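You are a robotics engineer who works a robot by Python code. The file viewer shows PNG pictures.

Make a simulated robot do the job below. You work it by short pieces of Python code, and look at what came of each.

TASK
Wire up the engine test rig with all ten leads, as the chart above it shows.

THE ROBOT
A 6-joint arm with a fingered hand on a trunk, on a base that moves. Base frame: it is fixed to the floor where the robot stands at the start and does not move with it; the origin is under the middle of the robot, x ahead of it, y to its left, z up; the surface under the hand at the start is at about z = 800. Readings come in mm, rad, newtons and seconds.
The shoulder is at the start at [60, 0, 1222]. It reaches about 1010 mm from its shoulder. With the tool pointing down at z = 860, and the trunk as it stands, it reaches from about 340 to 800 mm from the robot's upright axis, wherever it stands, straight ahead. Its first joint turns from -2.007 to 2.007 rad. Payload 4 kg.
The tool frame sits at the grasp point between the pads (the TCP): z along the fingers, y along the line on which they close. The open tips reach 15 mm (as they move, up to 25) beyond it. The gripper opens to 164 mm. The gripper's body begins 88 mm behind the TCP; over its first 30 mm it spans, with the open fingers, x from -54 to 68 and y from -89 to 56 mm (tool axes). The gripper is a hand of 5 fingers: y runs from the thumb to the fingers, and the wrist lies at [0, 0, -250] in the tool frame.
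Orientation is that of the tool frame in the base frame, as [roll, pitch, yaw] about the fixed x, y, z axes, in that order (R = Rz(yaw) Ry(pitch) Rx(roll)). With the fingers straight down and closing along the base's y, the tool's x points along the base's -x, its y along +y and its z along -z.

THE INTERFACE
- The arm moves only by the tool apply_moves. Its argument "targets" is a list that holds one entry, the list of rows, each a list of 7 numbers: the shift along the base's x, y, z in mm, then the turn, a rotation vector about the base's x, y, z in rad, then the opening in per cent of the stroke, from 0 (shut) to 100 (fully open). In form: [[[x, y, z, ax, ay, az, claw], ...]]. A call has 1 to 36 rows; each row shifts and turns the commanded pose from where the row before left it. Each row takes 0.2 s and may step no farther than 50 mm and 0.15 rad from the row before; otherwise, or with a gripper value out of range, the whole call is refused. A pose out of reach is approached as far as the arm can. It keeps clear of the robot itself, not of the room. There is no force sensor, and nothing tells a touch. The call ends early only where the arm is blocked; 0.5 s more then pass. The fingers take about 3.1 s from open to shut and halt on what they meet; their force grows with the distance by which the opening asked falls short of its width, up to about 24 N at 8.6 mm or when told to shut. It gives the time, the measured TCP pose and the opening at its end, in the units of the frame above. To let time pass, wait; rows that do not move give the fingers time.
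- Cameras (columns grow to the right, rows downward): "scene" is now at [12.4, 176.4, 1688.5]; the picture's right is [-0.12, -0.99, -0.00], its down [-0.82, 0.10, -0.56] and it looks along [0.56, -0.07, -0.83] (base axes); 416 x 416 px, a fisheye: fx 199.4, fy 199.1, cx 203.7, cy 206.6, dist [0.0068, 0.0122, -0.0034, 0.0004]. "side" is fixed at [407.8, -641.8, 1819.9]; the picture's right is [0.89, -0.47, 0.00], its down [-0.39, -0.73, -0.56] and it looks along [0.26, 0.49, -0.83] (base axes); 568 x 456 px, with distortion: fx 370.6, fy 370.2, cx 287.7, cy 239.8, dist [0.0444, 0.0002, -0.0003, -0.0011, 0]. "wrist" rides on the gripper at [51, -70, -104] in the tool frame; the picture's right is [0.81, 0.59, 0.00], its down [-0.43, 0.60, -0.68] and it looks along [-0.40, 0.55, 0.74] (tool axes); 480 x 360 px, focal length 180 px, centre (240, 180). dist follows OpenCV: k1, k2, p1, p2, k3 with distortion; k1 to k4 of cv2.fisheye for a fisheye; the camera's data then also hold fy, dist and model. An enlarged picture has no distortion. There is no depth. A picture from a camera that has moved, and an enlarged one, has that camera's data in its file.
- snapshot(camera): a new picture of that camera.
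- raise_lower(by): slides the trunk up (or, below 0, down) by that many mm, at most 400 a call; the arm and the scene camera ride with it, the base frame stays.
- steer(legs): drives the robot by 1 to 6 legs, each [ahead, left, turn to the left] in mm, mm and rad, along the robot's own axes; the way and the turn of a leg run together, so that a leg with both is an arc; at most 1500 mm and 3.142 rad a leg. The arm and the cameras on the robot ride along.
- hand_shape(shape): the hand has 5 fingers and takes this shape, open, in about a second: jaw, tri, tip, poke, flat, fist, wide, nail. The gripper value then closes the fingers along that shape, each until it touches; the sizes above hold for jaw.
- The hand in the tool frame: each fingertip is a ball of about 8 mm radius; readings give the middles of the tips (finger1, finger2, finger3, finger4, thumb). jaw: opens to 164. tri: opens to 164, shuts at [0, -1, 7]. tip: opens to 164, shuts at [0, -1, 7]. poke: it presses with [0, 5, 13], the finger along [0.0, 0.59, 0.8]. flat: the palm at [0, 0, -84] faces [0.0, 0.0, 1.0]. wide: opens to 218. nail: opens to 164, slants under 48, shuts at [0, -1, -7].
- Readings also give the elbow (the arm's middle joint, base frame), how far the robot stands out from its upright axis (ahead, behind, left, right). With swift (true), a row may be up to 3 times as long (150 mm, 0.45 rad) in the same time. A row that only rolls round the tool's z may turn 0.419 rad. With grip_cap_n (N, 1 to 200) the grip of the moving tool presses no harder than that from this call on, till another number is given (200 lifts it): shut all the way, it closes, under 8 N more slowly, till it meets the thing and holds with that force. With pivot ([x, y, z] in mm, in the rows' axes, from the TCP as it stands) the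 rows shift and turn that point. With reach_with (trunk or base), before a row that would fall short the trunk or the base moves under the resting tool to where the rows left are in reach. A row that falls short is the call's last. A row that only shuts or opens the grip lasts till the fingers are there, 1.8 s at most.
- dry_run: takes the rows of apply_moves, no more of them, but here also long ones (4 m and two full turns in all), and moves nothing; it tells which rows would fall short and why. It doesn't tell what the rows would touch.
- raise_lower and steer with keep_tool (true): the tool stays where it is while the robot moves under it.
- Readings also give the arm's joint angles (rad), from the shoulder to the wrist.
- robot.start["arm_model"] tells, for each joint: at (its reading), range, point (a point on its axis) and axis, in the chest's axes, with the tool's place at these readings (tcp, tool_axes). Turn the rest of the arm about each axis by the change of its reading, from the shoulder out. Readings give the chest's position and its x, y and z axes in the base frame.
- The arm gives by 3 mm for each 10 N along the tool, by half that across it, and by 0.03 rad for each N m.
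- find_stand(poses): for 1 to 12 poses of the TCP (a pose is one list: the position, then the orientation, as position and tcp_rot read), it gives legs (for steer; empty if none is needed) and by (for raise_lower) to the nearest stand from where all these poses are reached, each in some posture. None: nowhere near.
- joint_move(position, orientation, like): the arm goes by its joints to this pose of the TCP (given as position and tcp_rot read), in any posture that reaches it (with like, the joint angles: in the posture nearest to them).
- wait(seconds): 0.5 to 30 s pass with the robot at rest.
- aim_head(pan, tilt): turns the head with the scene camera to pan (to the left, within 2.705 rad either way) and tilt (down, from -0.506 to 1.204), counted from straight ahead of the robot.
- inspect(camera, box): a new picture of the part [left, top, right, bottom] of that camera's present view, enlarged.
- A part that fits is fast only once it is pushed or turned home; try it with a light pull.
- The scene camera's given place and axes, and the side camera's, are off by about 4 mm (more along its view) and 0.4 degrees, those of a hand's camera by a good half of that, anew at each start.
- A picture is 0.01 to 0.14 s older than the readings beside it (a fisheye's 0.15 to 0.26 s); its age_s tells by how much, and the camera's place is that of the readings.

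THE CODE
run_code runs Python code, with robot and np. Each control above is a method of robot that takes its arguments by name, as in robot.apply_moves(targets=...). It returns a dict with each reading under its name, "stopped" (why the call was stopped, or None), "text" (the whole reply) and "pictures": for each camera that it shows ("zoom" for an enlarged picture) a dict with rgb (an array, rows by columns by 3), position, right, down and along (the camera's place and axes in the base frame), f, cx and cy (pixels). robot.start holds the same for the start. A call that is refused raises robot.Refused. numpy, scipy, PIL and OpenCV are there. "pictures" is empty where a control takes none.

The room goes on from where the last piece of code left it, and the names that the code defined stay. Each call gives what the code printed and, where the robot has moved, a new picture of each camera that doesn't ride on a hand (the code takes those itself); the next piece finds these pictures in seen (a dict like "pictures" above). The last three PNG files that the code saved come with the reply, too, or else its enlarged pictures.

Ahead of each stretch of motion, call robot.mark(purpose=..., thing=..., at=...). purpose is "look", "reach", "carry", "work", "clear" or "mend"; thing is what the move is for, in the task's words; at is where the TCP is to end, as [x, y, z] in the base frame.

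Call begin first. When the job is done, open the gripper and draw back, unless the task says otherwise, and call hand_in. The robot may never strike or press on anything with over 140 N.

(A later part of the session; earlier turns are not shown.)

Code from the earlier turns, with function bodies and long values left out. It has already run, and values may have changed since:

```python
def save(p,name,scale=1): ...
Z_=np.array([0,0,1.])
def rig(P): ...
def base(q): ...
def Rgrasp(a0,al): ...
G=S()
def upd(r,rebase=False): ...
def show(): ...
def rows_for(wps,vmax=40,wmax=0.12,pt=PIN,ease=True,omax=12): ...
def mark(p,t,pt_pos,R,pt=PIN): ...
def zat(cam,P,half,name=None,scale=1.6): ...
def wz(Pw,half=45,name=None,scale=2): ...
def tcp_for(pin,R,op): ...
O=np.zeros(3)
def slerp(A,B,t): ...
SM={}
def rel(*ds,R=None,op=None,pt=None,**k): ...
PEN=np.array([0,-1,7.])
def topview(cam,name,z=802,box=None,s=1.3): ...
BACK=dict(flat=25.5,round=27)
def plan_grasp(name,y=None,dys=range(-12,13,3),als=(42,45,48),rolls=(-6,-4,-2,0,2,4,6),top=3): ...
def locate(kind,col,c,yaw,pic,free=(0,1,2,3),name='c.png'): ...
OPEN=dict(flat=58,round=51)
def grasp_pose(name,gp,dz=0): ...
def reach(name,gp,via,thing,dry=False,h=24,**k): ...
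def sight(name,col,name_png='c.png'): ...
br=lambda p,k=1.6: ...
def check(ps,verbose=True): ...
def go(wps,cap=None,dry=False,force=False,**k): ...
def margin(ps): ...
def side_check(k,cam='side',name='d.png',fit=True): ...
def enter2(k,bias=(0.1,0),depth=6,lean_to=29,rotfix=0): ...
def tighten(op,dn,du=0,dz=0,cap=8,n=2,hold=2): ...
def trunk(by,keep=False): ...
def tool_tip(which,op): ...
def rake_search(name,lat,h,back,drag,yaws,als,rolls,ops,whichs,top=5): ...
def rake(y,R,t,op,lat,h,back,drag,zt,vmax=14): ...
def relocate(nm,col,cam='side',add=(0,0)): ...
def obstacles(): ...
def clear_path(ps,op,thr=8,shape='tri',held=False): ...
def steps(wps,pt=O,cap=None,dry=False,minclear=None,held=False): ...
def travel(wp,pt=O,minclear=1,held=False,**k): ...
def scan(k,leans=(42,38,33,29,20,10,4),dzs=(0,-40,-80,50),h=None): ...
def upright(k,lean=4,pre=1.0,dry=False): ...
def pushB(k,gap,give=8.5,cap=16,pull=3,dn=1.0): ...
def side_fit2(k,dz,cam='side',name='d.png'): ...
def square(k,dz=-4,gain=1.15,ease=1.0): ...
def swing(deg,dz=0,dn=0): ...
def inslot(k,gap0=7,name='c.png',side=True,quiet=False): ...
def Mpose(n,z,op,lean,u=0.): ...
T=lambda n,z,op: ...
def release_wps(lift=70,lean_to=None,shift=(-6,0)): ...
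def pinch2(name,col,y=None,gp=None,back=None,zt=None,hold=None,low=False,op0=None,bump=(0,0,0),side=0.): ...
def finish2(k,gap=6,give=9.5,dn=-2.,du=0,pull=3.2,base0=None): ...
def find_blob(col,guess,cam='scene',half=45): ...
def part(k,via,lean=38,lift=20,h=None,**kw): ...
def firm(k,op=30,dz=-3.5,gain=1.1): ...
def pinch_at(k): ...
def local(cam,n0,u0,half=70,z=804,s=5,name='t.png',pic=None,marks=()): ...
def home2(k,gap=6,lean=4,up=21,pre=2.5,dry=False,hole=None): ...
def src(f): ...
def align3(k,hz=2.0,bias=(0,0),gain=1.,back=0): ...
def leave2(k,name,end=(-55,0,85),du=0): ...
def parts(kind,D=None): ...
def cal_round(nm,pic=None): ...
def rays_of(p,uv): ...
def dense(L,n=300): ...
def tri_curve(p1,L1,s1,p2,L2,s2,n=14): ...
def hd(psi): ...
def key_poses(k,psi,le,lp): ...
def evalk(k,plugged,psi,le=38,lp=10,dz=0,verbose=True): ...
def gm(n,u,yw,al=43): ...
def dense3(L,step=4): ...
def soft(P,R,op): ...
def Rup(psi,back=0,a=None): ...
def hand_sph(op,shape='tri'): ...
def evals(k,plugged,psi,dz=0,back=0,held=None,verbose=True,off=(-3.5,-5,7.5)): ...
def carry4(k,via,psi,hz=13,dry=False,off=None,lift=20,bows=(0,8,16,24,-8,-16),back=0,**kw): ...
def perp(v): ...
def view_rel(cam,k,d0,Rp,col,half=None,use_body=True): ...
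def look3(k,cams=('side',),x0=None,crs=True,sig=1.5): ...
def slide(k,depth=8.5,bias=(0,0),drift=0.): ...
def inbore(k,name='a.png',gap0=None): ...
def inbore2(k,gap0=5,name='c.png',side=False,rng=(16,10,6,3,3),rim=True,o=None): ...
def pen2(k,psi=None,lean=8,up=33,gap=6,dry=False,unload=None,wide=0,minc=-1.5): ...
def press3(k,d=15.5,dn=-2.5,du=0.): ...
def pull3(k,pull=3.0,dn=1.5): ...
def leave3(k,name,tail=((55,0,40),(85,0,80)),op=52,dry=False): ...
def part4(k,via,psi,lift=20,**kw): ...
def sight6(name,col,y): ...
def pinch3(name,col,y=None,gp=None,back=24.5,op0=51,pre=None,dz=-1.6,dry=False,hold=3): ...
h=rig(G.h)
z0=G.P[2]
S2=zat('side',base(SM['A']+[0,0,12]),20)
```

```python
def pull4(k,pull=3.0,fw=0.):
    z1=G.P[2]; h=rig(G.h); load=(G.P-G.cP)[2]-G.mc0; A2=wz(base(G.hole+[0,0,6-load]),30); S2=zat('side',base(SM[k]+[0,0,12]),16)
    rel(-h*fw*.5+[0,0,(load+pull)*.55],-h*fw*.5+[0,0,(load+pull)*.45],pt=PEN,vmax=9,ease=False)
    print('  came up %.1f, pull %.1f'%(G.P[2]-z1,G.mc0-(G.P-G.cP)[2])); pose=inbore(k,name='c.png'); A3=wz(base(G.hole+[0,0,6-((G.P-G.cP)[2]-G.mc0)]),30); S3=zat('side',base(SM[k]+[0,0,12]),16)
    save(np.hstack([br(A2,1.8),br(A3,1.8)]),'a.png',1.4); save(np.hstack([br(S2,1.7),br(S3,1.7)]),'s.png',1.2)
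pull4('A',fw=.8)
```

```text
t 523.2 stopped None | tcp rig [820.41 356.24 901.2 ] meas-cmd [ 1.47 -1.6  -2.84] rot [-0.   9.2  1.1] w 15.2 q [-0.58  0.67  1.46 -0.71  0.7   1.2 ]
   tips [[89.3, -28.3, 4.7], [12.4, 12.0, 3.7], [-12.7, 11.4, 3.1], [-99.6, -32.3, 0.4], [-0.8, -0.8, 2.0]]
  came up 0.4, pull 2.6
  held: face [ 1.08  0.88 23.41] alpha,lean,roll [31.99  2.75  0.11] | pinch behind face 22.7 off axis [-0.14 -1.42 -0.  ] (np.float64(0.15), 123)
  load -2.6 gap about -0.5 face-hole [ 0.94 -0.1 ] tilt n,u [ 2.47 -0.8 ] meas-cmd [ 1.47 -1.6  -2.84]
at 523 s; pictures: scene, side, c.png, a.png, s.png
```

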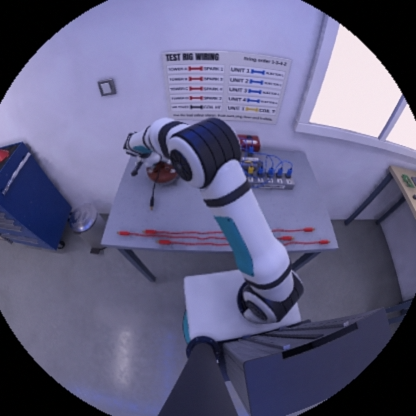

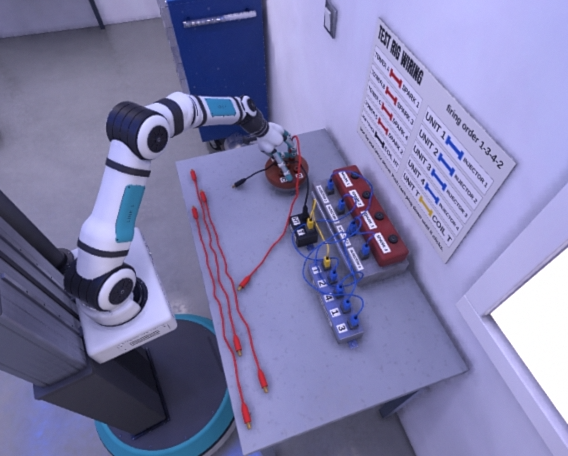

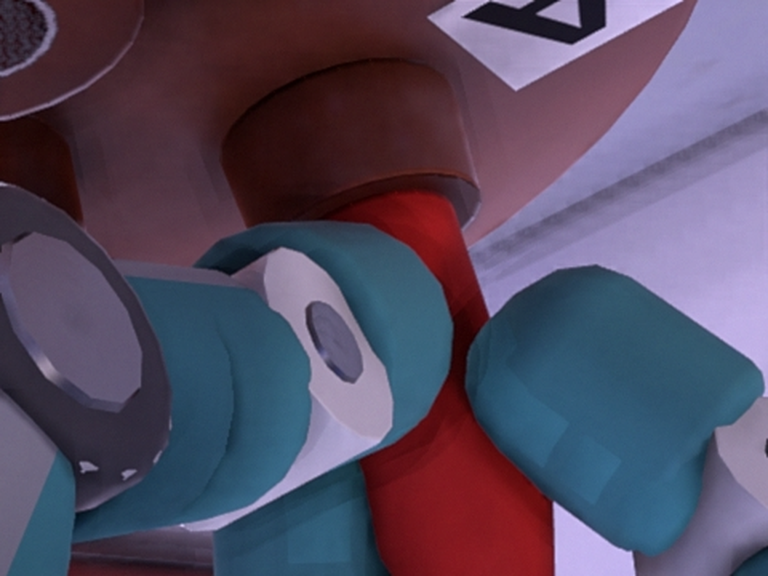

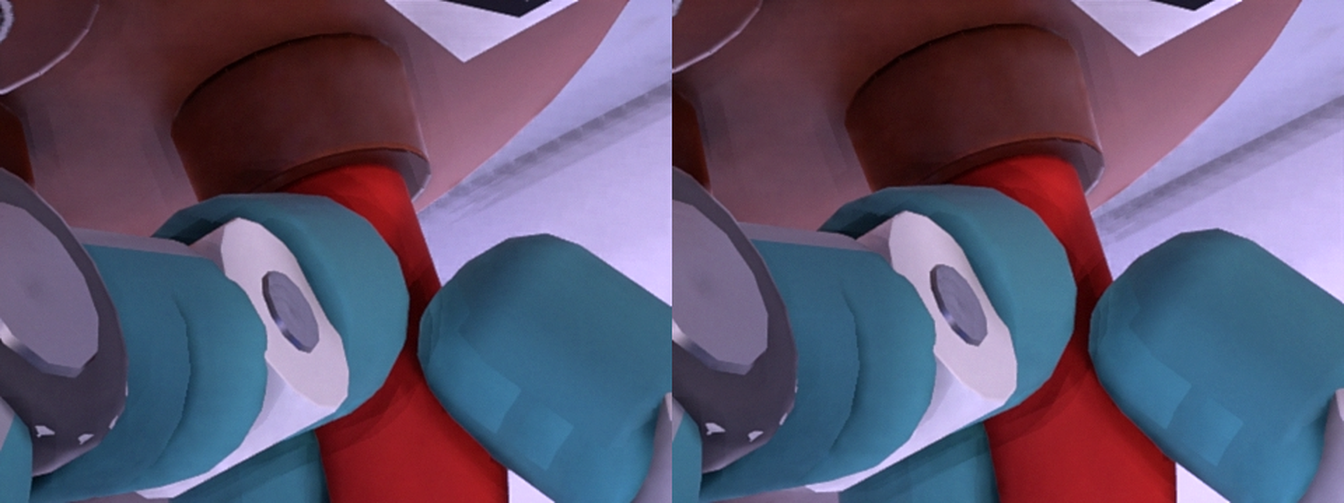

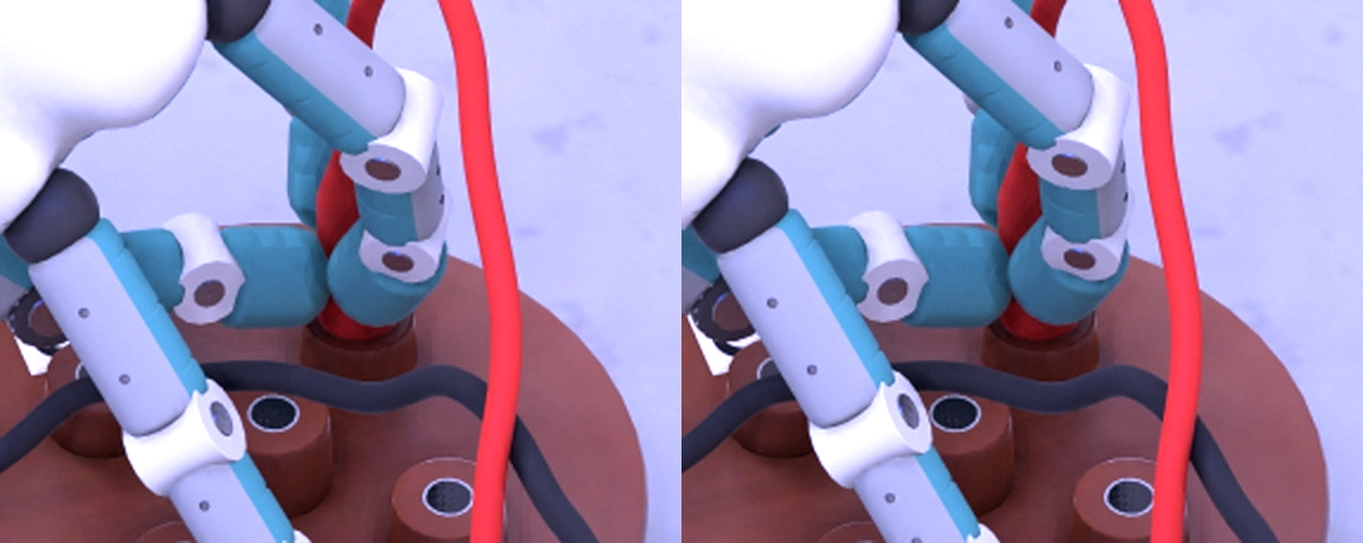

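```python
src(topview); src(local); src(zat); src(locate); print(G.lying)
topview('side','t.png')
```

```text
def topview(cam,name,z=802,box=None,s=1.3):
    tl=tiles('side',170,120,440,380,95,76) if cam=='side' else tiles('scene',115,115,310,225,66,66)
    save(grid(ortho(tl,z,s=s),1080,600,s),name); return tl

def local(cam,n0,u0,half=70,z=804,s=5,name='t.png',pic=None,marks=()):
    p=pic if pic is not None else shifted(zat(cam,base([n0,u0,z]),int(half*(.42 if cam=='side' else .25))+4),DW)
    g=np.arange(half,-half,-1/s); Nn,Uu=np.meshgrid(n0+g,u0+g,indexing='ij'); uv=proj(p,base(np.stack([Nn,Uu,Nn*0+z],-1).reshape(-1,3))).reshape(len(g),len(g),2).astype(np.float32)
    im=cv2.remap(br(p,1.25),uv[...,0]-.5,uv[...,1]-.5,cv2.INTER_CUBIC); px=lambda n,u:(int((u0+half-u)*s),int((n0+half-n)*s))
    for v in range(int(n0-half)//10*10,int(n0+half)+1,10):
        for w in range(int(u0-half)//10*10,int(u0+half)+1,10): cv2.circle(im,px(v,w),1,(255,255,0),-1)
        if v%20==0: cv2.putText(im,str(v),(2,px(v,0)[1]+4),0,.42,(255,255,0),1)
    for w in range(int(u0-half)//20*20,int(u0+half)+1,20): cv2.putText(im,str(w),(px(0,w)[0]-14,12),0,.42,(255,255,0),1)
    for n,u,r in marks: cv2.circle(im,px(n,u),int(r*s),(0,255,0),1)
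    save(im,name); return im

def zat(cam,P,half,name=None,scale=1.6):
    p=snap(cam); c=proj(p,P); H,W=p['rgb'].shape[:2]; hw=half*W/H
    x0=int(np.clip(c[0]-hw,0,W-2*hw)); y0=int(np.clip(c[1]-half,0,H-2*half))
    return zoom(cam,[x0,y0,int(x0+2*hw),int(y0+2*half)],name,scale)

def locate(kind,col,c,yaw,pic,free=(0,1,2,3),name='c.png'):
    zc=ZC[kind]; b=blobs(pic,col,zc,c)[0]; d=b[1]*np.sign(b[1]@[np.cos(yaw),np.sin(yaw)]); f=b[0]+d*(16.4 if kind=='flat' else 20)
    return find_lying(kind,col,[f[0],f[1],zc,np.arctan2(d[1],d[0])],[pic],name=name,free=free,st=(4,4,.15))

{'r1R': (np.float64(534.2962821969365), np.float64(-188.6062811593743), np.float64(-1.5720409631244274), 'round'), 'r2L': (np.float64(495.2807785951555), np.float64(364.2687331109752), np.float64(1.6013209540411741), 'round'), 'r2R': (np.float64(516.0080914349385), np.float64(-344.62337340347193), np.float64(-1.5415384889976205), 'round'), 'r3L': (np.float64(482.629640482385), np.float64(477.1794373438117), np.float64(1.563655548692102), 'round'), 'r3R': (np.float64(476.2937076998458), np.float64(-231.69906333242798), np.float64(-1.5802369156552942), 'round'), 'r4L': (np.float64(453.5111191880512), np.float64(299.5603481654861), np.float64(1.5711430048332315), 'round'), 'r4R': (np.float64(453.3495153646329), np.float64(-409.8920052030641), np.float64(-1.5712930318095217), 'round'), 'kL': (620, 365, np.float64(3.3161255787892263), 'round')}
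at 523 s; pictures: t.png
```

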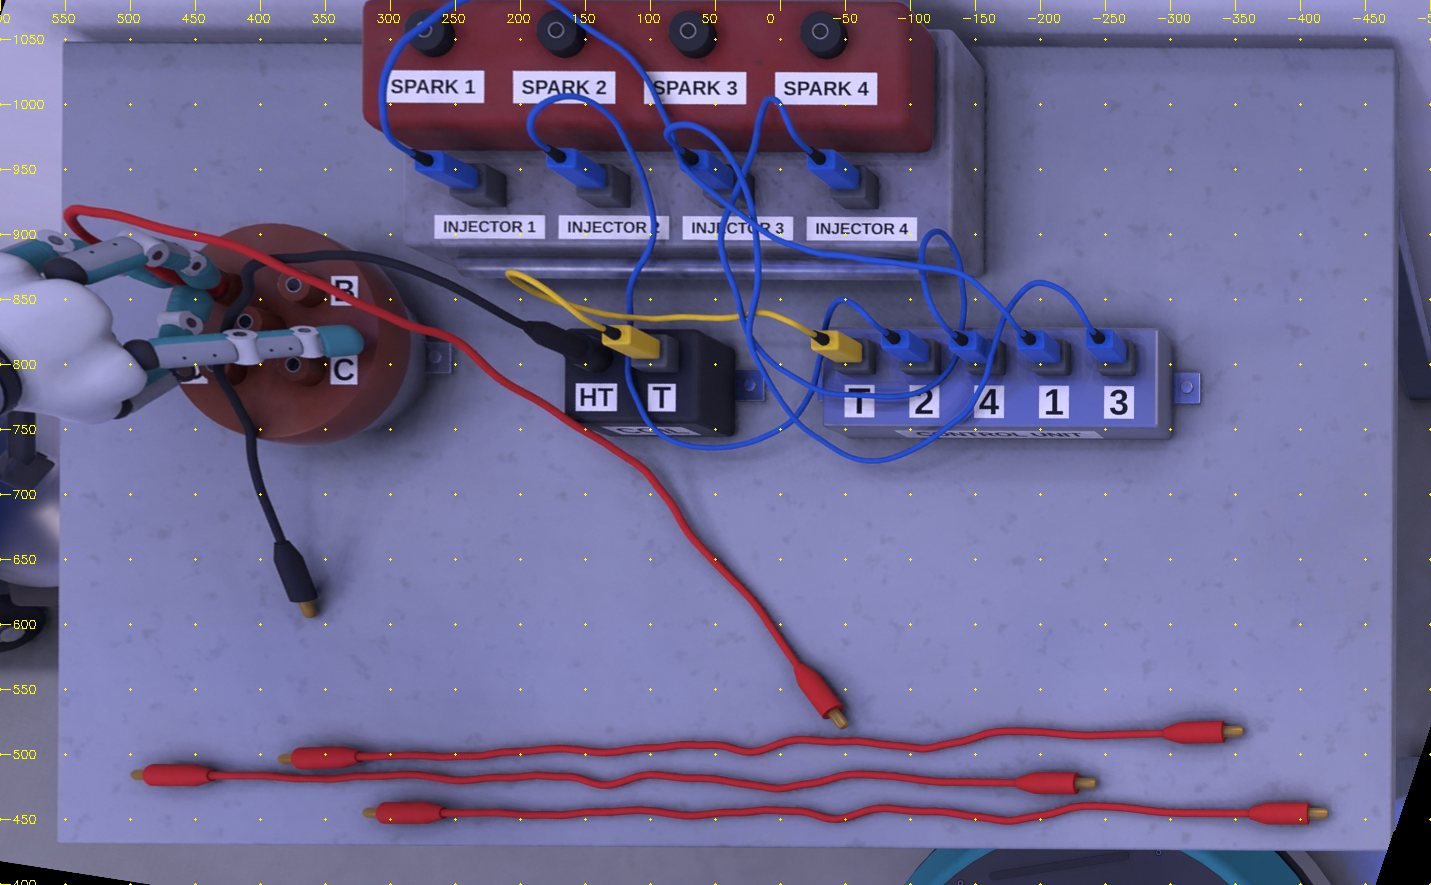

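```python
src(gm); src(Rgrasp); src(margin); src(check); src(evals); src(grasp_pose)
G.lying['r1R']=(532,-42,np.radians(-141),'round'); y=relocate('r1R','red'); print(y, np.degrees(y[3]))
```

```text
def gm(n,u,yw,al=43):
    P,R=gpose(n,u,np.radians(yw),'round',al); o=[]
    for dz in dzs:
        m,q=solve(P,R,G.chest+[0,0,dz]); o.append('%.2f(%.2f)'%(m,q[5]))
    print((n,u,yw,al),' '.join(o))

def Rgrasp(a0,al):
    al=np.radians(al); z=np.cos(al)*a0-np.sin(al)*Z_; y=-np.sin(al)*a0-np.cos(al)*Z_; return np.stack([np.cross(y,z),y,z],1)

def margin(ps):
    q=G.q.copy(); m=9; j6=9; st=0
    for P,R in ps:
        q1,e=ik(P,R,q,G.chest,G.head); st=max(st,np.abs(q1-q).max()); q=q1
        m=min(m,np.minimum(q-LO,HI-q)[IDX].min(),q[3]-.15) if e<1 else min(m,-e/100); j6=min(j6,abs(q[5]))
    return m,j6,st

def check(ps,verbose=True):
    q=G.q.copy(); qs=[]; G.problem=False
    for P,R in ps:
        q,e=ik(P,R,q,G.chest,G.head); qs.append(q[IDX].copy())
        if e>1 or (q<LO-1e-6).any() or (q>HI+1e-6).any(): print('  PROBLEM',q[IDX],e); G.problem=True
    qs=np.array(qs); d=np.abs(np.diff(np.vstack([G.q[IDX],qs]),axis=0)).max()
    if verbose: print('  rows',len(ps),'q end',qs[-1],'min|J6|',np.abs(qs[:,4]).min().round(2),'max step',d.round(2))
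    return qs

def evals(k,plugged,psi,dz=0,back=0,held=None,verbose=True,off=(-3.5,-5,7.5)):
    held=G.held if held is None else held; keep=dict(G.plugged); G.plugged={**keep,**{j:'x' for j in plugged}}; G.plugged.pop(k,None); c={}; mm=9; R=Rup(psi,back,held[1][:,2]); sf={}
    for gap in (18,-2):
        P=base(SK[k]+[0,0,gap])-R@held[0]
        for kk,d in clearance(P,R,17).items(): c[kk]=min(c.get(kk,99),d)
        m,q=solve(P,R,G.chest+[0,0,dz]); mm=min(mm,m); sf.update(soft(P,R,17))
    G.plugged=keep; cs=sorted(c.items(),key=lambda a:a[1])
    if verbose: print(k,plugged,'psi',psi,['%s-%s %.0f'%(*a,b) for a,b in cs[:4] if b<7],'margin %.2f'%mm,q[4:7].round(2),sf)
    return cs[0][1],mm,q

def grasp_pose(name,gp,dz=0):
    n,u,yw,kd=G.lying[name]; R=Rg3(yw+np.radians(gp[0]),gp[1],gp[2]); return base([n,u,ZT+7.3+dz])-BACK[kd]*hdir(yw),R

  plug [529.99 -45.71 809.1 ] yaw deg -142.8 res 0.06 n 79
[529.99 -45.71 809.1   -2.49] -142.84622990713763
at 523 s; pictures: c.png
```

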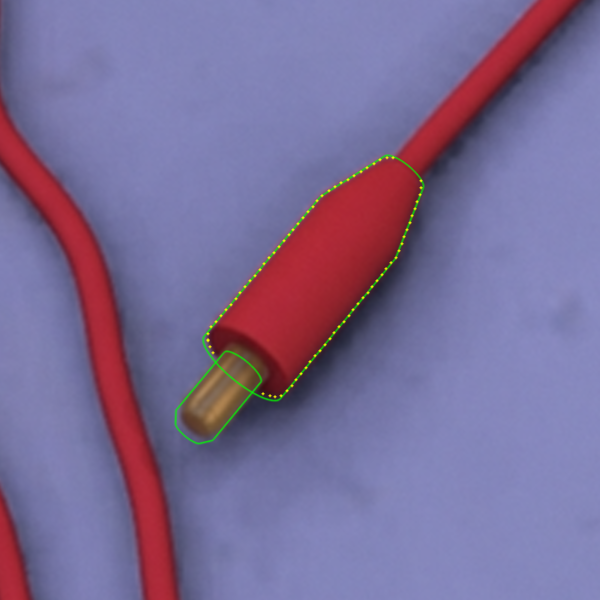

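```python
dzs=(-50,0,50,100,150,220)
for yw in (-143,-133,-123,-110):
    for al in (43,48,55): gm(530,-46,yw,al)
print(G.chest, G.q)
```

```text
(530, -46, -143, 43) -0.05(1.47) 0.04(1.37) 0.13(1.28) 0.21(1.20) 0.28(1.13) 0.35(1.06)
(530, -46, -143, 48) 0.02(1.39) 0.13(1.29) 0.22(1.19) 0.31(1.10) 0.38(1.03) 0.46(0.95)
(530, -46, -143, 55) 0.13(1.28) 0.25(1.17) 0.35(1.06) 0.45(0.97) 0.52(0.89) 0.61(0.80)
(530, -46, -133, 43) -0.01(1.43) 0.09(1.33) 0.18(1.24) 0.25(1.16) 0.32(1.09) 0.39(1.02)
(530, -46, -133, 48) 0.06(1.35) 0.17(1.25) 0.26(1.15) 0.35(1.07) 0.42(0.99) 0.50(0.91)
(530, -46, -133, 55) 0.17(1.25) 0.28(1.13) 0.39(1.03) 0.43(0.93) 0.48(0.85) 0.58(0.76)
(530, -46, -123, 43) 0.03(1.38) 0.13(1.28) 0.22(1.19) 0.30(1.11) 0.37(1.04) 0.44(0.98)
(530, -46, -123, 48) 0.11(1.31) 0.21(1.20) 0.31(1.10) 0.39(1.02) 0.47(0.95) 0.54(0.87)
(530, -46, -123, 55) 0.21(1.20) 0.32(1.09) 0.35(0.98) 0.38(0.89) 0.43(0.81) 0.53(0.72)
(530, -46, -110, 43) 0.11(1.31) 0.21(1.21) 0.30(1.12) 0.37(1.04) 0.44(0.98) 0.50(0.91)
(530, -46, -110, 48) 0.17(1.24) 0.28(1.13) 0.34(1.04) 0.38(0.95) 0.44(0.88) 0.54(0.81)
(530, -46, -110, 55) 0.27(1.14) 0.27(1.03) 0.28(0.92) 0.31(0.83) 0.36(0.75) 0.46(0.67)
[ 155.3  -78.5 1040.6] [-0.58  0.67  0.    1.46 -0.71  0.7   1.2 ]
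at 523 s; pictures: none, as the robot has not moved
```

```python
def leave_wps(back=70,side=0,op=52,up=0):
    R0=G.cR; p=G.cP+[0,0,np.clip((G.P-G.cP)[2]-G.mc0,-3,3)*.8]; z=R0[:,2]; sd=np.cross(Z_,-G.h)
    return [(p,R0,14),(p+[0,0,1],R0,26),(p+[0,0,3]-z*1,R0,38),(p+[0,0,4]-z*7,R0,49),(p+[0,0,4]-z*30+sd*side*.2,R0,op),(p+[0,0,4+up]-z*back+sd*side,R0,op)]
def leave4(k,name,nxt,gp,via,thing,dry=False,h=24,back=70,side=0,up=0,**kw):
    G.plugged[k]=name; w0=leave_wps(back,side,up=up); G.target=nxt; G.gp=gp; op=OPEN['round']; pin,R=grasp_pose(nxt,gp)
    w1=[(base(p),slerp(G.cR,R,s),op) for p,s in via]+[(tcp_for(pin+[0,0,h],R,op),R,op)]
    rows,ps=rows_for(w0+w1,pt=O,omax=11.5,ease=True,**kw); m=clear_path(ps[5:],[r[6]*1.64 for r in rows[5:]],thr=6); check(ps); print('  margin',np.round(margin(ps),2))
    if dry or G.problem: print('  not run'); return ps
    # two marks, one stream of rows
    i0=int(np.argmin([np.linalg.norm(P-w0[-1][0]) for P,_ in ps]))+1
    def run(a,b):
        for i in range(a,b,36):
            j=min(i+36,b); r=robot.apply_moves(targets=[[list(map(float,x)) for x in rows[i:j]]]); G.cP,G.cR=ps[j-1]; G.open=rows[j-1][6]*1.64; upd(r)
            if r['stopped']: print(r['text']); show(); raise RuntimeError('stopped')
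    mark('clear',G.thing,ps[i0-1][0],ps[i0-1][1],O); run(0,i0)
    G.thing=thing; mark('reach',thing,tcp_for(pin,R,op),R,O); run(i0,len(rows)); show(); G.penmode=False
print(OPEN,BACK); gp=plan_grasp('r1R',als=(44,),dys=(0,3),rolls=(0,))
ps=leave4('A','r1L','r1R',(2,44,0),[((690,290,990),.15),((590,90,930),.7)],G.thing,dry=True)
print(np.array([rig(P) for P,R in ps]).round(0))
```

```text
{'flat': 58, 'round': 51} {'flat': 25.5, 'round': 24.5}
   5.9 (0, 44, 0, {})
   5.6 (3, 44, 0, {})
  rows 21 q end [-0.1   0.49  2.02 -0.31  1.39 -0.25] min|J6| 0.7 max step 0.15
  margin [0.02 0.7  0.15]
  not run
[[819. 358. 903.]
 [819. 358. 902.]
 [819. 358. 904.]
 [818. 358. 907.]
 [809. 359. 921.]
 [785. 362. 957.]
 [757. 352. 974.]
 [723. 325. 985.]
 [694. 294. 990.]
 [673. 268. 989.]
 [656. 241. 984.]
 [642. 213. 977.]
 [629. 184. 967.]
 [617. 155. 956.]
 [605. 125. 944.]
 [592.  94. 932.]
 [578.  63. 918.]
 [565.  30. 900.]
 [552.  -4. 879.]
 [543. -28. 864.]
 [539. -40. 856.]]
at 523 s; pictures: none, as the robot has not moved
```

```python
for dz in (0,50,100):
    print('dz',dz)
    for k,pl,psi in (('S1',[],-10),('S1',[],0),('S3',[],0),('S4',['S3'],12),('S2',['S1','S3'],0),('B',['A'],5),('M',['A','B'],0),('C',['A','B','M'],-5),('D',['A','B','M','C'],-10)):
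        evals(k,pl,psi,dz=dz)
dzs=(0,50,100,150)
for a in ((495,364,91),(516,-345,-88),(482,477,90),(476,-232,-90),(453,300,90),(453,-410,-90),(620,365,190)): gm(*a,43)
```

```text
dz 0
S1 [] psi -10 ['th-bootI1 5', 'f4-cover 6'] margin 0.57 [-0.46  0.81  0.8 ] {'th-b4': 5}
S1 [] psi 0 ['th-bootI1 -1', 'f4-cover 6'] margin 0.68 [-0.35  0.7   0.56] {'th-b4': -8}
S3 [] psi 0 ['f1-cover -3', 'th-bootI3 -1', 'f4-cover 6'] margin 0.82 [-0.16  0.55  0.19] {}
S4 ['S3'] psi 12 ['f1-cover -3'] margin 0.80 [ 0.23  0.57 -0.49] {}
S2 ['S1', 'S3'] psi 0 ['f1-cover -3', 'th-bootI2 -1', 'f4-cover 6'] margin 0.77 [-0.28  0.61  0.4 ] {'f1-b4': -5, 'f2-b4': -9, 'f3-b4': 1}
B ['A'] psi 5 ['f1-cap 1', 'f1-D 5', 'th-C 6'] margin 0.82 [-0.62  0.57  1.  ] {'th-blk': 0}
M ['A', 'B'] psi 0 [] margin 0.72 [-0.66  0.67  1.18] {}
C ['A', 'B', 'M'] psi -5 ['f1-cap 4'] margin 0.71 [-0.73  0.67  1.34] {'f3-blk': 3, 'f2-blk': 4, 'th-blk': -6}
D ['A', 'B', 'M', 'C'] psi -10 [] margin 0.56 [-0.69  0.82  1.42] {}
dz 50
S1 [] psi -10 ['th-bootI1 5', 'f4-cover 6'] margin 0.66 [-0.5   0.73  0.86] {'th-b4': 5}
S1 [] psi 0 ['th-bootI1 -1', 'f4-cover 6'] margin 0.76 [-0.4   0.62  0.61] {'th-b4': -8}
S3 [] psi 0 ['f1-cover -3', 'th-bootI3 -1', 'f4-cover 6'] margin 0.91 [-0.19  0.46  0.22] {}
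S4 ['S3'] psi 12 ['f1-cover -3'] margin 0.90 [ 0.27  0.48 -0.54] {}
S2 ['S1', 'S3'] psi 0 ['f1-cover -3', 'th-bootI2 -1', 'f4-cover 6'] margin 0.86 [-0.32  0.52  0.45] {'f1-b4': -5, 'f2-b4': -9, 'f3-b4': 1}
B ['A'] psi 5 ['f1-cap 1', 'f1-D 5', 'th-C 6'] margin 0.89 [-0.72  0.49  1.12] {'th-blk': 0}
M ['A', 'B'] psi 0 [] margin 0.79 [-0.75  0.6   1.28] {}
C ['A', 'B', 'M'] psi -5 ['f1-cap 4'] margin 0.78 [-0.82  0.6   1.45] {'f3-blk': 3, 'f2-blk': 4, 'th-blk': -6}
D ['A', 'B', 'M', 'C'] psi -10 [] margin 0.63 [-0.75  0.76  1.5 ] {}
dz 100
S1 [] psi -10 ['th-bootI1 5', 'f4-cover 6'] margin 0.73 [-0.55  0.66  0.92] {'th-b4': 5}
S1 [] psi 0 ['th-bootI1 -1', 'f4-cover 6'] margin 0.84 [-0.45  0.54  0.67] {'th-b4': -8}
S3 [] psi 0 ['f1-cover -3', 'th-bootI3 -1', 'f4-cover 6'] margin 1.00 [-0.23  0.38  0.27] {}
S4 ['S3'] psi 12 ['f1-cover -3'] margin 0.98 [ 0.33  0.4  -0.59] {}
S2 ['S1', 'S3'] psi 0 ['f1-cover -3', 'th-bootI2 -1', 'f4-cover 6'] margin 0.94 [-0.38  0.44  0.51] {'f1-b4': -5, 'f2-b4': -9, 'f3-b4': 1}
B ['A'] psi 5 ['f1-cap 1', 'f1-D 5', 'th-C 6'] margin 0.94 [-0.84  0.43  1.25] {'th-blk': 0}
M ['A', 'B'] psi 0 [] margin 0.86 [-0.84  0.54  1.4 ] {}
C ['A', 'B', 'M'] psi -5 ['f1-cap 4'] margin 0.83 [-0.93  0.55  1.58] {'f3-blk': 3, 'f2-blk': 4, 'th-blk': -6}
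D ['A', 'B', 'M', 'C'] psi -10 [] margin 0.69 [-0.81  0.7   1.59] {}
(495, 364, 91, 43) 0.17(0.65) 0.19(0.69) 0.24(0.74) 0.30(0.78)
(516, -345, -88, 43) 0.04(0.74) 0.07(0.76) 0.12(0.80) 0.19(0.84)
(482, 477, 90, 43) 0.37(0.51) 0.40(0.56) 0.44(0.61) 0.50(0.67)
(476, -232, -90, 43) -0.11(0.86) -0.08(0.83) -0.02(0.82) 0.06(0.83)
(453, 300, 90, 43) -0.05(0.69) -0.02(0.75) 0.04(0.82) 0.11(0.89)
(453, -410, -90, 43) -0.02(0.67) 0.02(0.73) 0.07(0.80) 0.14(0.87)
(620, 365, 190, 43) -0.51(1.93) -0.47(1.88) -0.45(1.86) -0.49(1.90)
at 523 s; pictures: none, as the robot has not moved
```

```python
for k,pl,psi in (('S1',[],-10),('S3',[],0),('S4',['S3'],12),('S2',['S1','S3'],0),('B',['A'],5),('M',['A','B'],0)): evals(k,pl,psi,dz=150)
G.plugged['A']='r1L'; w0=leave_wps(75,up=0); ps=go(w0,pt=O,omax=11.5,dry=True); clear_path(ps[4:],50,thr=6)
mark('clear',G.thing,w0[-1][0],w0[-1][1],O); go(w0,pt=O,omax=11.5); G.penmode=False
S2=zat('side',base(SM['A']+[0,0,30]),40); save(br(S2,1.5),'s.png',1.3)
```

```text
S1 [] psi -10 ['th-bootI1 5', 'f4-cover 6'] margin 0.79 [-0.6   0.6   0.98] {'th-b4': 5}
S3 [] psi 0 ['f1-cover -3', 'th-bootI3 -1', 'f4-cover 6'] margin 1.08 [-0.29  0.31  0.32] {}
S4 ['S3'] psi 12 ['f1-cover -3'] margin 1.05 [ 0.4   0.33 -0.67] {}
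S2 ['S1', 'S3'] psi 0 ['f1-cover -3', 'th-bootI2 -1', 'f4-cover 6'] margin 1.01 [-0.44  0.38  0.59] {'f1-b4': -5, 'f2-b4': -9, 'f3-b4': 1}
B ['A'] psi 5 ['f1-cap 1', 'f1-D 5', 'th-C 6'] margin 0.95 [-0.98  0.39  1.41] {'th-blk': 0}
M ['A', 'B'] psi 0 [] margin 0.91 [-0.95  0.49  1.52] {}
  rows 8 q end [-0.64  0.52  1.54 -0.68  0.79  1.2 ] min|J6| 0.7 max step 0.07
  near: {'th-D': (-2.0, 0), 'f2-plugA': (4.0, 0), 'f3-plugA': (5.9, 0)}
t 525.3 stopped None | tcp rig [775.79 360.11 967.9 ] meas-cmd [-0.14 -1.52  0.62] rot [3.  4.2 2.4] w 56.9 q [-0.64  0.52  1.54 -0.67  0.78  1.19]
   tips [[110.3, -36.3, -7.8], [22.3, 31.0, 6.1], [-22.9, 31.5, 7.7], [-111.7, -36.7, -9.6], [0.4, -34.1, 6.5]]
at 525 s; pictures: scene, side, s.png
```

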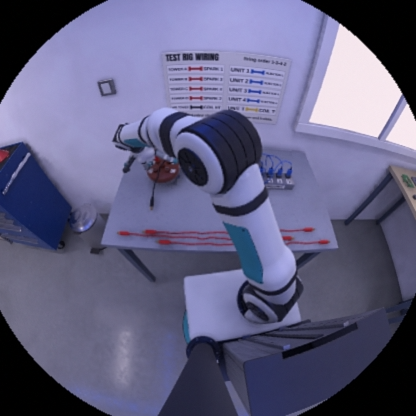

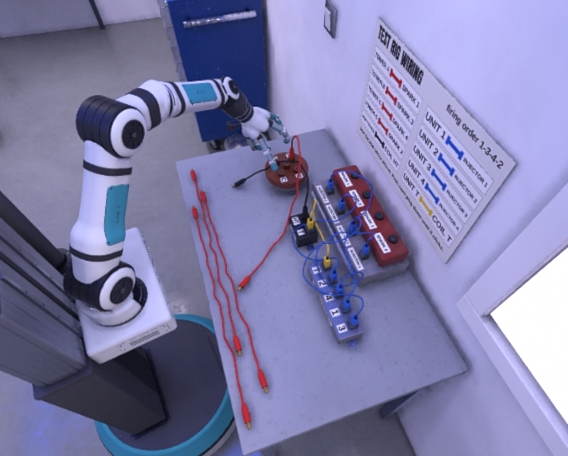

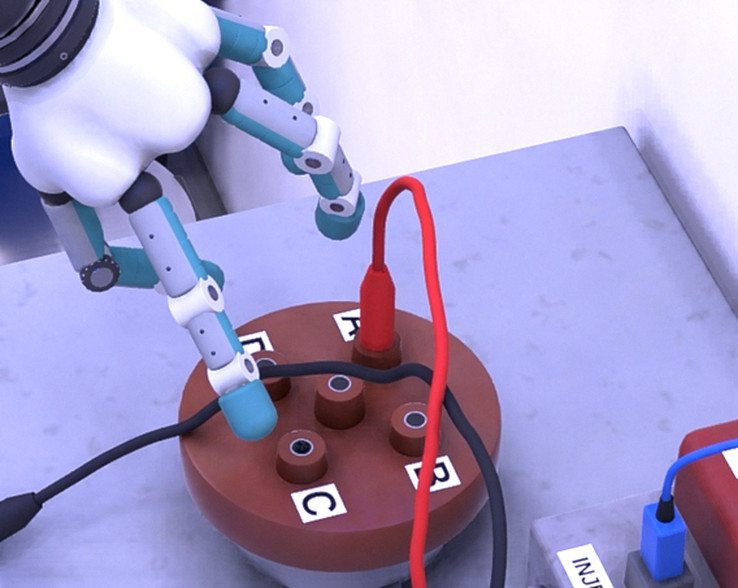

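```python
y=relocate('r1R','red'); gp=(0,43,0); pin,R=grasp_pose('r1R',gp)
mark('reach',G.thing,tcp_for(pin,R,51),R,O); trunk(135,keep=True)
ps=reach('r1R',gp,[((690,290,985),.15),((590,90,930),.7)],G.thing,dry=True); print(margin(ps))
```

```text
plug [529.98 -45.63 809.1 ] yaw deg -143.0 res 0.08 n 79
t 527.8 stopped None | tcp rig [776.56 360.33 965.9 ] meas-cmd [ 0.63 -1.3  -1.38] rot [3.  5.2 2.4] w 52.3 q [-0.64  0.71  1.6  -0.89  0.6   1.48]
   tips [[110.3, -36.3, -7.8], [19.6, 27.4, 5.4], [-20.3, 28.2, 6.2], [-111.7, -36.7, -9.6], [0.4, -34.1, 6.5]]
  chest [ 165.79  -51.98 1176.2 ]
  rows 16 q end [-0.09  0.83  1.93 -0.32  1.18 -0.16] min|J6| 0.6 max step 0.2
(np.float64(0.23082260265160048), np.float64(0.5997549444760896), np.float64(0.20193601364727487))
at 528 s; pictures: scene, side, c.png
```

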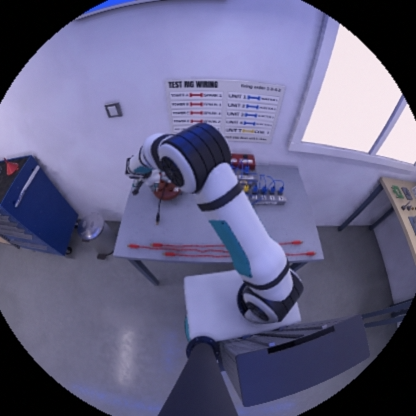

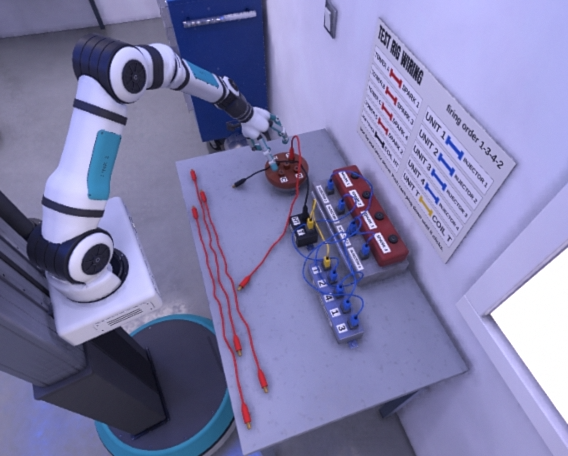

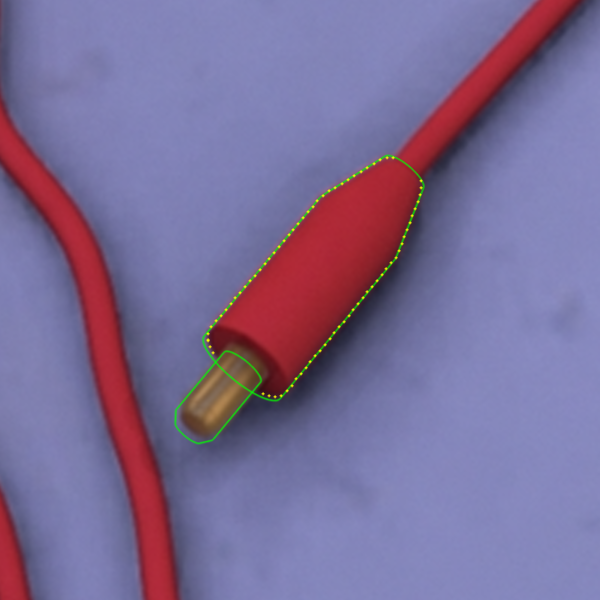

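```python
reach('r1R',gp,[((690,290,985),.15),((590,90,930),.7)],G.thing)
y=sight('r1R','red'); pinch3('r1R','red',y,gp=gp,dry=True)
```

```text
rows 16 q end [-0.09  0.83  1.93 -0.32  1.18 -0.16] min|J6| 0.6 max step 0.2
  rows 16 q end [-0.09  0.83  1.93 -0.32  1.18 -0.16] min|J6| 0.6 max step 0.2
t 531.5 stopped None | tcp rig [539.96 -39.69 856.8 ] meas-cmd [ 1.09 -0.77  0.21] rot [-0.2  5.2 -2.6] w 51.2 q [-0.09  0.83  1.92 -0.31  1.19 -0.16]
   tips [[110.0, -36.1, -8.7], [20.0, 27.0, 5.8], [-20.3, 28.2, 6.2], [-111.7, -36.7, -9.6], [-0.5, -33.0, 7.4]]
  plug [532.93 -45.03 810.91] yaw deg -138.5 res 0.18 n 144
  near: {'f3-table': (0.0, 3), 'f2-table': (0.0, 3)}
at 531 s; pictures: scene, side, a.png, c.png
```

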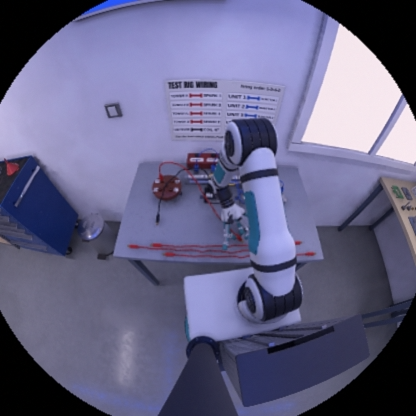

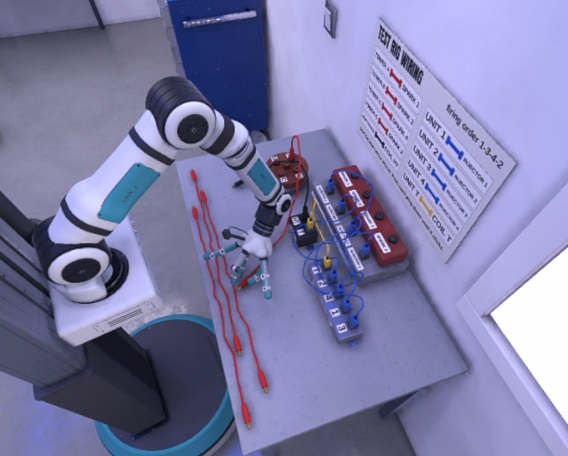

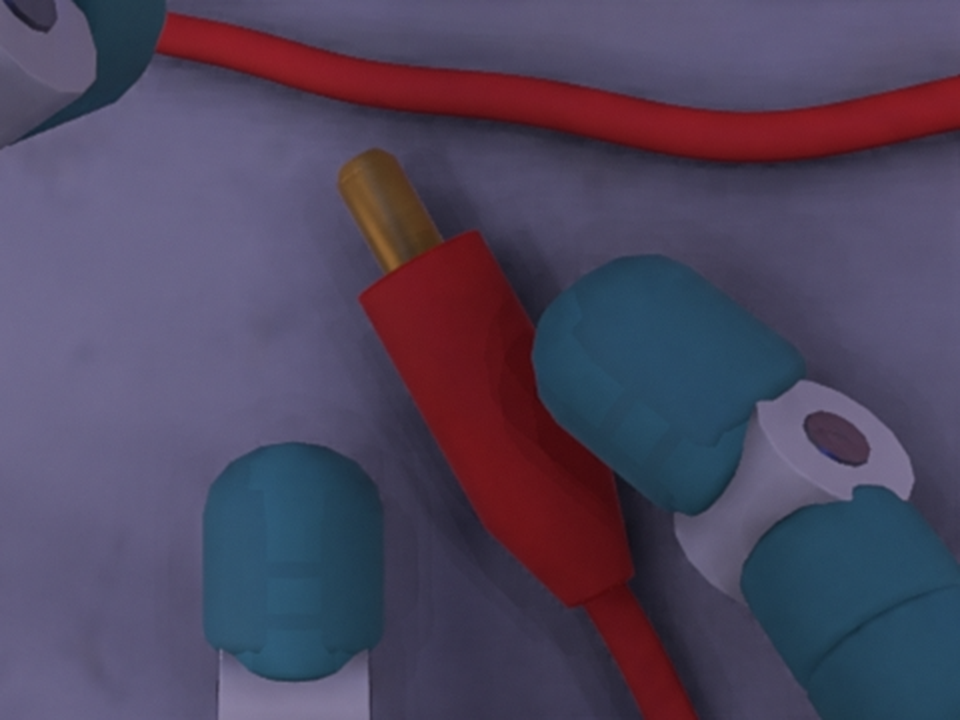

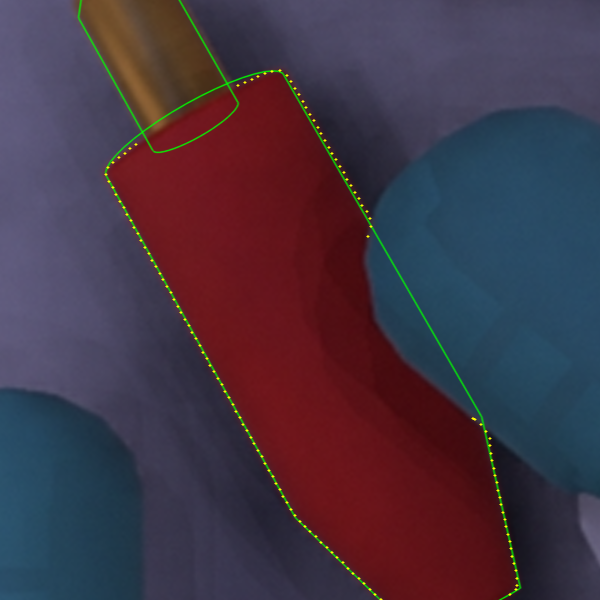

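```python
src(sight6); r6=sight6('r1R','red'); print(r6)
```

```text
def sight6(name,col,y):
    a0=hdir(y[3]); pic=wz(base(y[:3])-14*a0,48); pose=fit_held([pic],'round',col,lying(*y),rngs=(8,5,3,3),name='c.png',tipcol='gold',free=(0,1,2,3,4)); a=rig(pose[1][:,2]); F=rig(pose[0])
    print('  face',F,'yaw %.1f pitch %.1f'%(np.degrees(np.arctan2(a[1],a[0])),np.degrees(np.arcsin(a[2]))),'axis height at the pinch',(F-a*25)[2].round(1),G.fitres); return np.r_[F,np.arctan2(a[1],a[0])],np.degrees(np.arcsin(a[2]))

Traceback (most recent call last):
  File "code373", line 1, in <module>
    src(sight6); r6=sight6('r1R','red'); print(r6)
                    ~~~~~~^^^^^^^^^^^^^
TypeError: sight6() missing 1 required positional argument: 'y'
at 531 s; pictures: none, as the robot has not moved
```

```python
y6,pitch=sight6('r1R','red',y); print(y6,pitch)
```

```text
face [532.57 -44.09 813.79] yaw -140.7 pitch 6.8 axis height at the pinch 810.8 (np.float64(0.15), 220)
[532.57 -44.09 813.79  -2.46] 6.772231040383433
at 531 s; pictures: c.png
```

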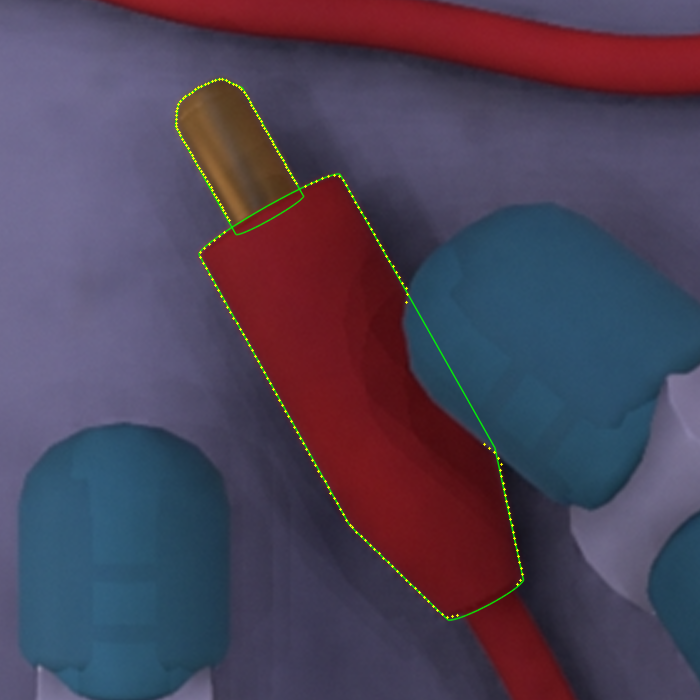

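```python
yy=np.array([y6[0],y6[1],810.3,y6[3]]); pinch3('r1R','red',yy,gp=(0,42,0))
```

```text
near: {'f3-table': (-0.7, 3), 'f2-table': (-0.7, 3)}
t 534.2 stopped None | tcp rig [547.58 -31.42 823.4 ] meas-cmd [-1.59 -0.92  1.34] rot [ 1.   8.3 -3.1] w 17.7 q [-0.12  0.94  1.84 -0.33  1.18 -0.16]
   tips [[98.6, -31.4, 0.7], [13.7, 11.2, 4.4], [-14.1, 11.2, 2.5], [-102.9, -31.9, -1.9], [-0.4, -2.0, 1.5]]
  held: face [ 0.14 -2.34 21.86] alpha,lean,roll [37.47 -0.72  0.18] | pinch behind face 22.8 off axis [-0.63 -0.45  0.  ] (np.float64(0.21), 215)
  face [535.15 -41.62 809.28] tips in plug [array([ 13.3,   0.1, -22.3]), array([-14.5,  -1. , -23.4]), array([ -0.8, -12.1, -16.4])]
at 534 s; pictures: scene, side, a.png, c.png
```

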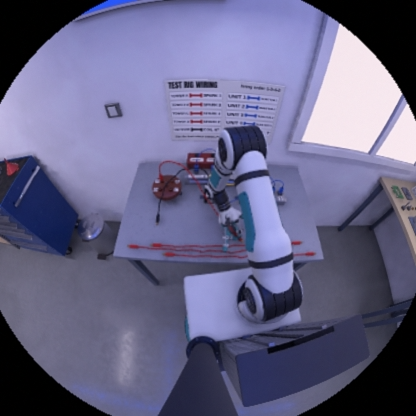

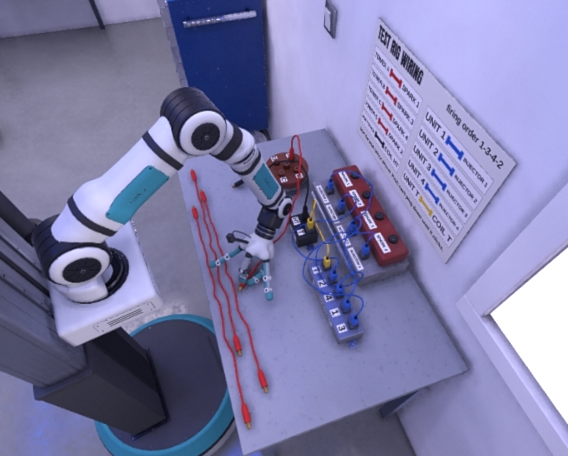

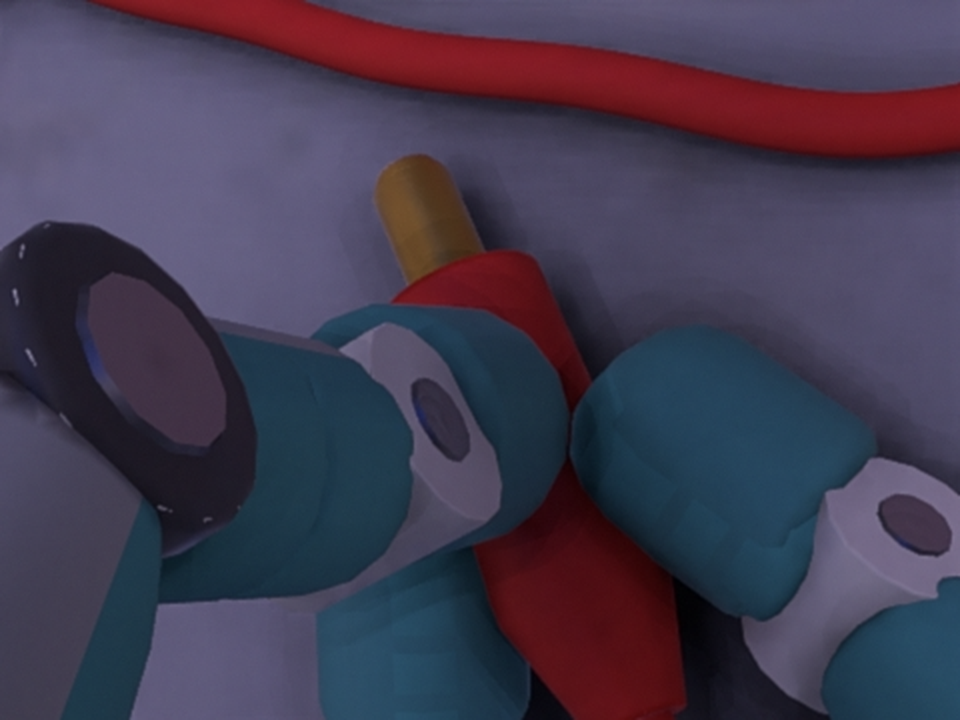

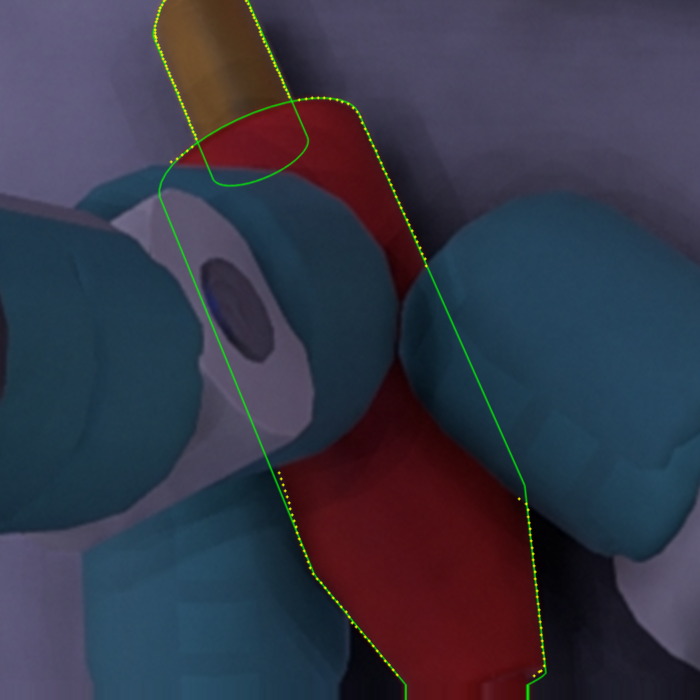

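```python
for psi in (-8,-12,-16,-20): evals('S1',[],psi)
via=[((560,-25,890),.15),((670,35,1020),.6),((840,125,1065),.95),((965,178,1020),1),((992,180,965),1)]
ps=carry4('S1',via,-13,hz=12,off=(-4.3,-5.5,8.4),dry=True)
print(np.array([rig(P) for P,R in ps]).round(0))
```

```text
S1 [] psi -8 ['f4-cover -3', 'th-bootI1 0', 'th-S1 6'] margin 0.95 [-0.77  0.44  1.15] {'th-b4': 1}
S1 [] psi -12 ['f4-cover -3', 'th-bootI1 5', 'th-S1 6'] margin 0.90 [-0.79  0.5   1.24] {}
S1 [] psi -16 ['f4-cover -2', 'th-S1 6'] margin 0.84 [-0.8   0.56  1.3 ] {}
S1 [] psi -20 ['f4-cover 2', 'f4-plugI2 6', 'th-S1 6'] margin 0.77 [-0.8   0.62  1.36] {}
  bow 0 margin 0.24 min|J6| 0.54 step 0.19
  rows 22 q end [-0.25  0.93  1.24 -0.75  0.54  1.2 ] min|J6| 0.54 max step 0.19
  soft []
  not run
[[ 549.  -31.  840.]
 [ 558.  -25.  872.]
 [ 580.  -10.  905.]
 [ 596.   -1.  933.]
 [ 610.    6.  959.]
 [ 622.   13.  984.]
 [ 635.   19. 1006.]
 [ 649.   26. 1026.]
 [ 664.   34. 1043.]
 [ 683.   44. 1057.]
 [ 707.   58. 1070.]
 [ 737.   76. 1082.]
 [ 770.   94. 1092.]
 [ 803.  113. 1098.]
 [ 834.  129. 1099.]
 [ 870.  146. 1094.]
 [ 907.  164. 1082.]
 [ 939.  176. 1065.]
 [ 963.  181. 1043.]
 [ 980.  182. 1005.]
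 [ 981.  180.  978.]
 [ 981.  180.  964.]]
at 534 s; pictures: none, as the robot has not moved
```

```python
r=carry4('S1',via,-14,hz=13,off=(-4.3,-5.5,8.4))
look3('S1')
for psi in (-10,-14,-18): evals('S1',[],psi)
```

```text
bow 0 margin 0.24 min|J6| 0.55 step 0.19
  rows 22 q end [-0.25  0.93  1.24 -0.75  0.55  1.22] min|J6| 0.55 max step 0.19
  soft []
  rows 22 q end [-0.25  0.93  1.24 -0.75  0.55  1.22] min|J6| 0.55 max step 0.19
t 539.1 stopped None | tcp rig [981.83 177.77 967.3 ] meas-cmd [ 0.33 -2.53  2.03] rot [3.2 6.8 3.3] w 15.9 q [-0.24  0.92  1.25 -0.74  0.55  1.2 ]
   tips [[97.0, -31.8, 2.4], [13.1, 9.7, 3.3], [-12.8, 9.9, 2.6], [-88.7, -28.7, 4.4], [0.0, -2.2, 2.0]]
  held: face [-0.1  -0.97 23.85] alpha,lean,roll [34.57  0.34  0.16] | pinch behind face 23.3 off axis [ 0.38 -2.99 -0.  ] (np.float64(0.18), 218)
   side moves it by [-1.58 -0.31] sigma [0.27 0.35] edges 23 31 rim 39
  wrist alone [ 1.82 -3.37 13.02] rim 40 prior [ 1.71 -3.3  13.1 ] | tip - hole [ 0.46 -2.55 13.89] misfit 1.1 tilt n,u [2.68 0.51] off [-2.02 -3.5   6.67]
S1 [] psi -10 ['f4-cover 2', 'th-bootI1 4'] margin 0.87 [-0.66  0.52  1.07] {'th-b4': 5}
S1 [] psi -14 ['f4-cover 2'] margin 0.81 [-0.68  0.58  1.15] {}
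S1 [] psi -18 ['f4-cover 4', 'f4-plugI2 7'] margin 0.76 [-0.69  0.64  1.22] {}
at 539 s; pictures: scene, side, c.png, a.png
```

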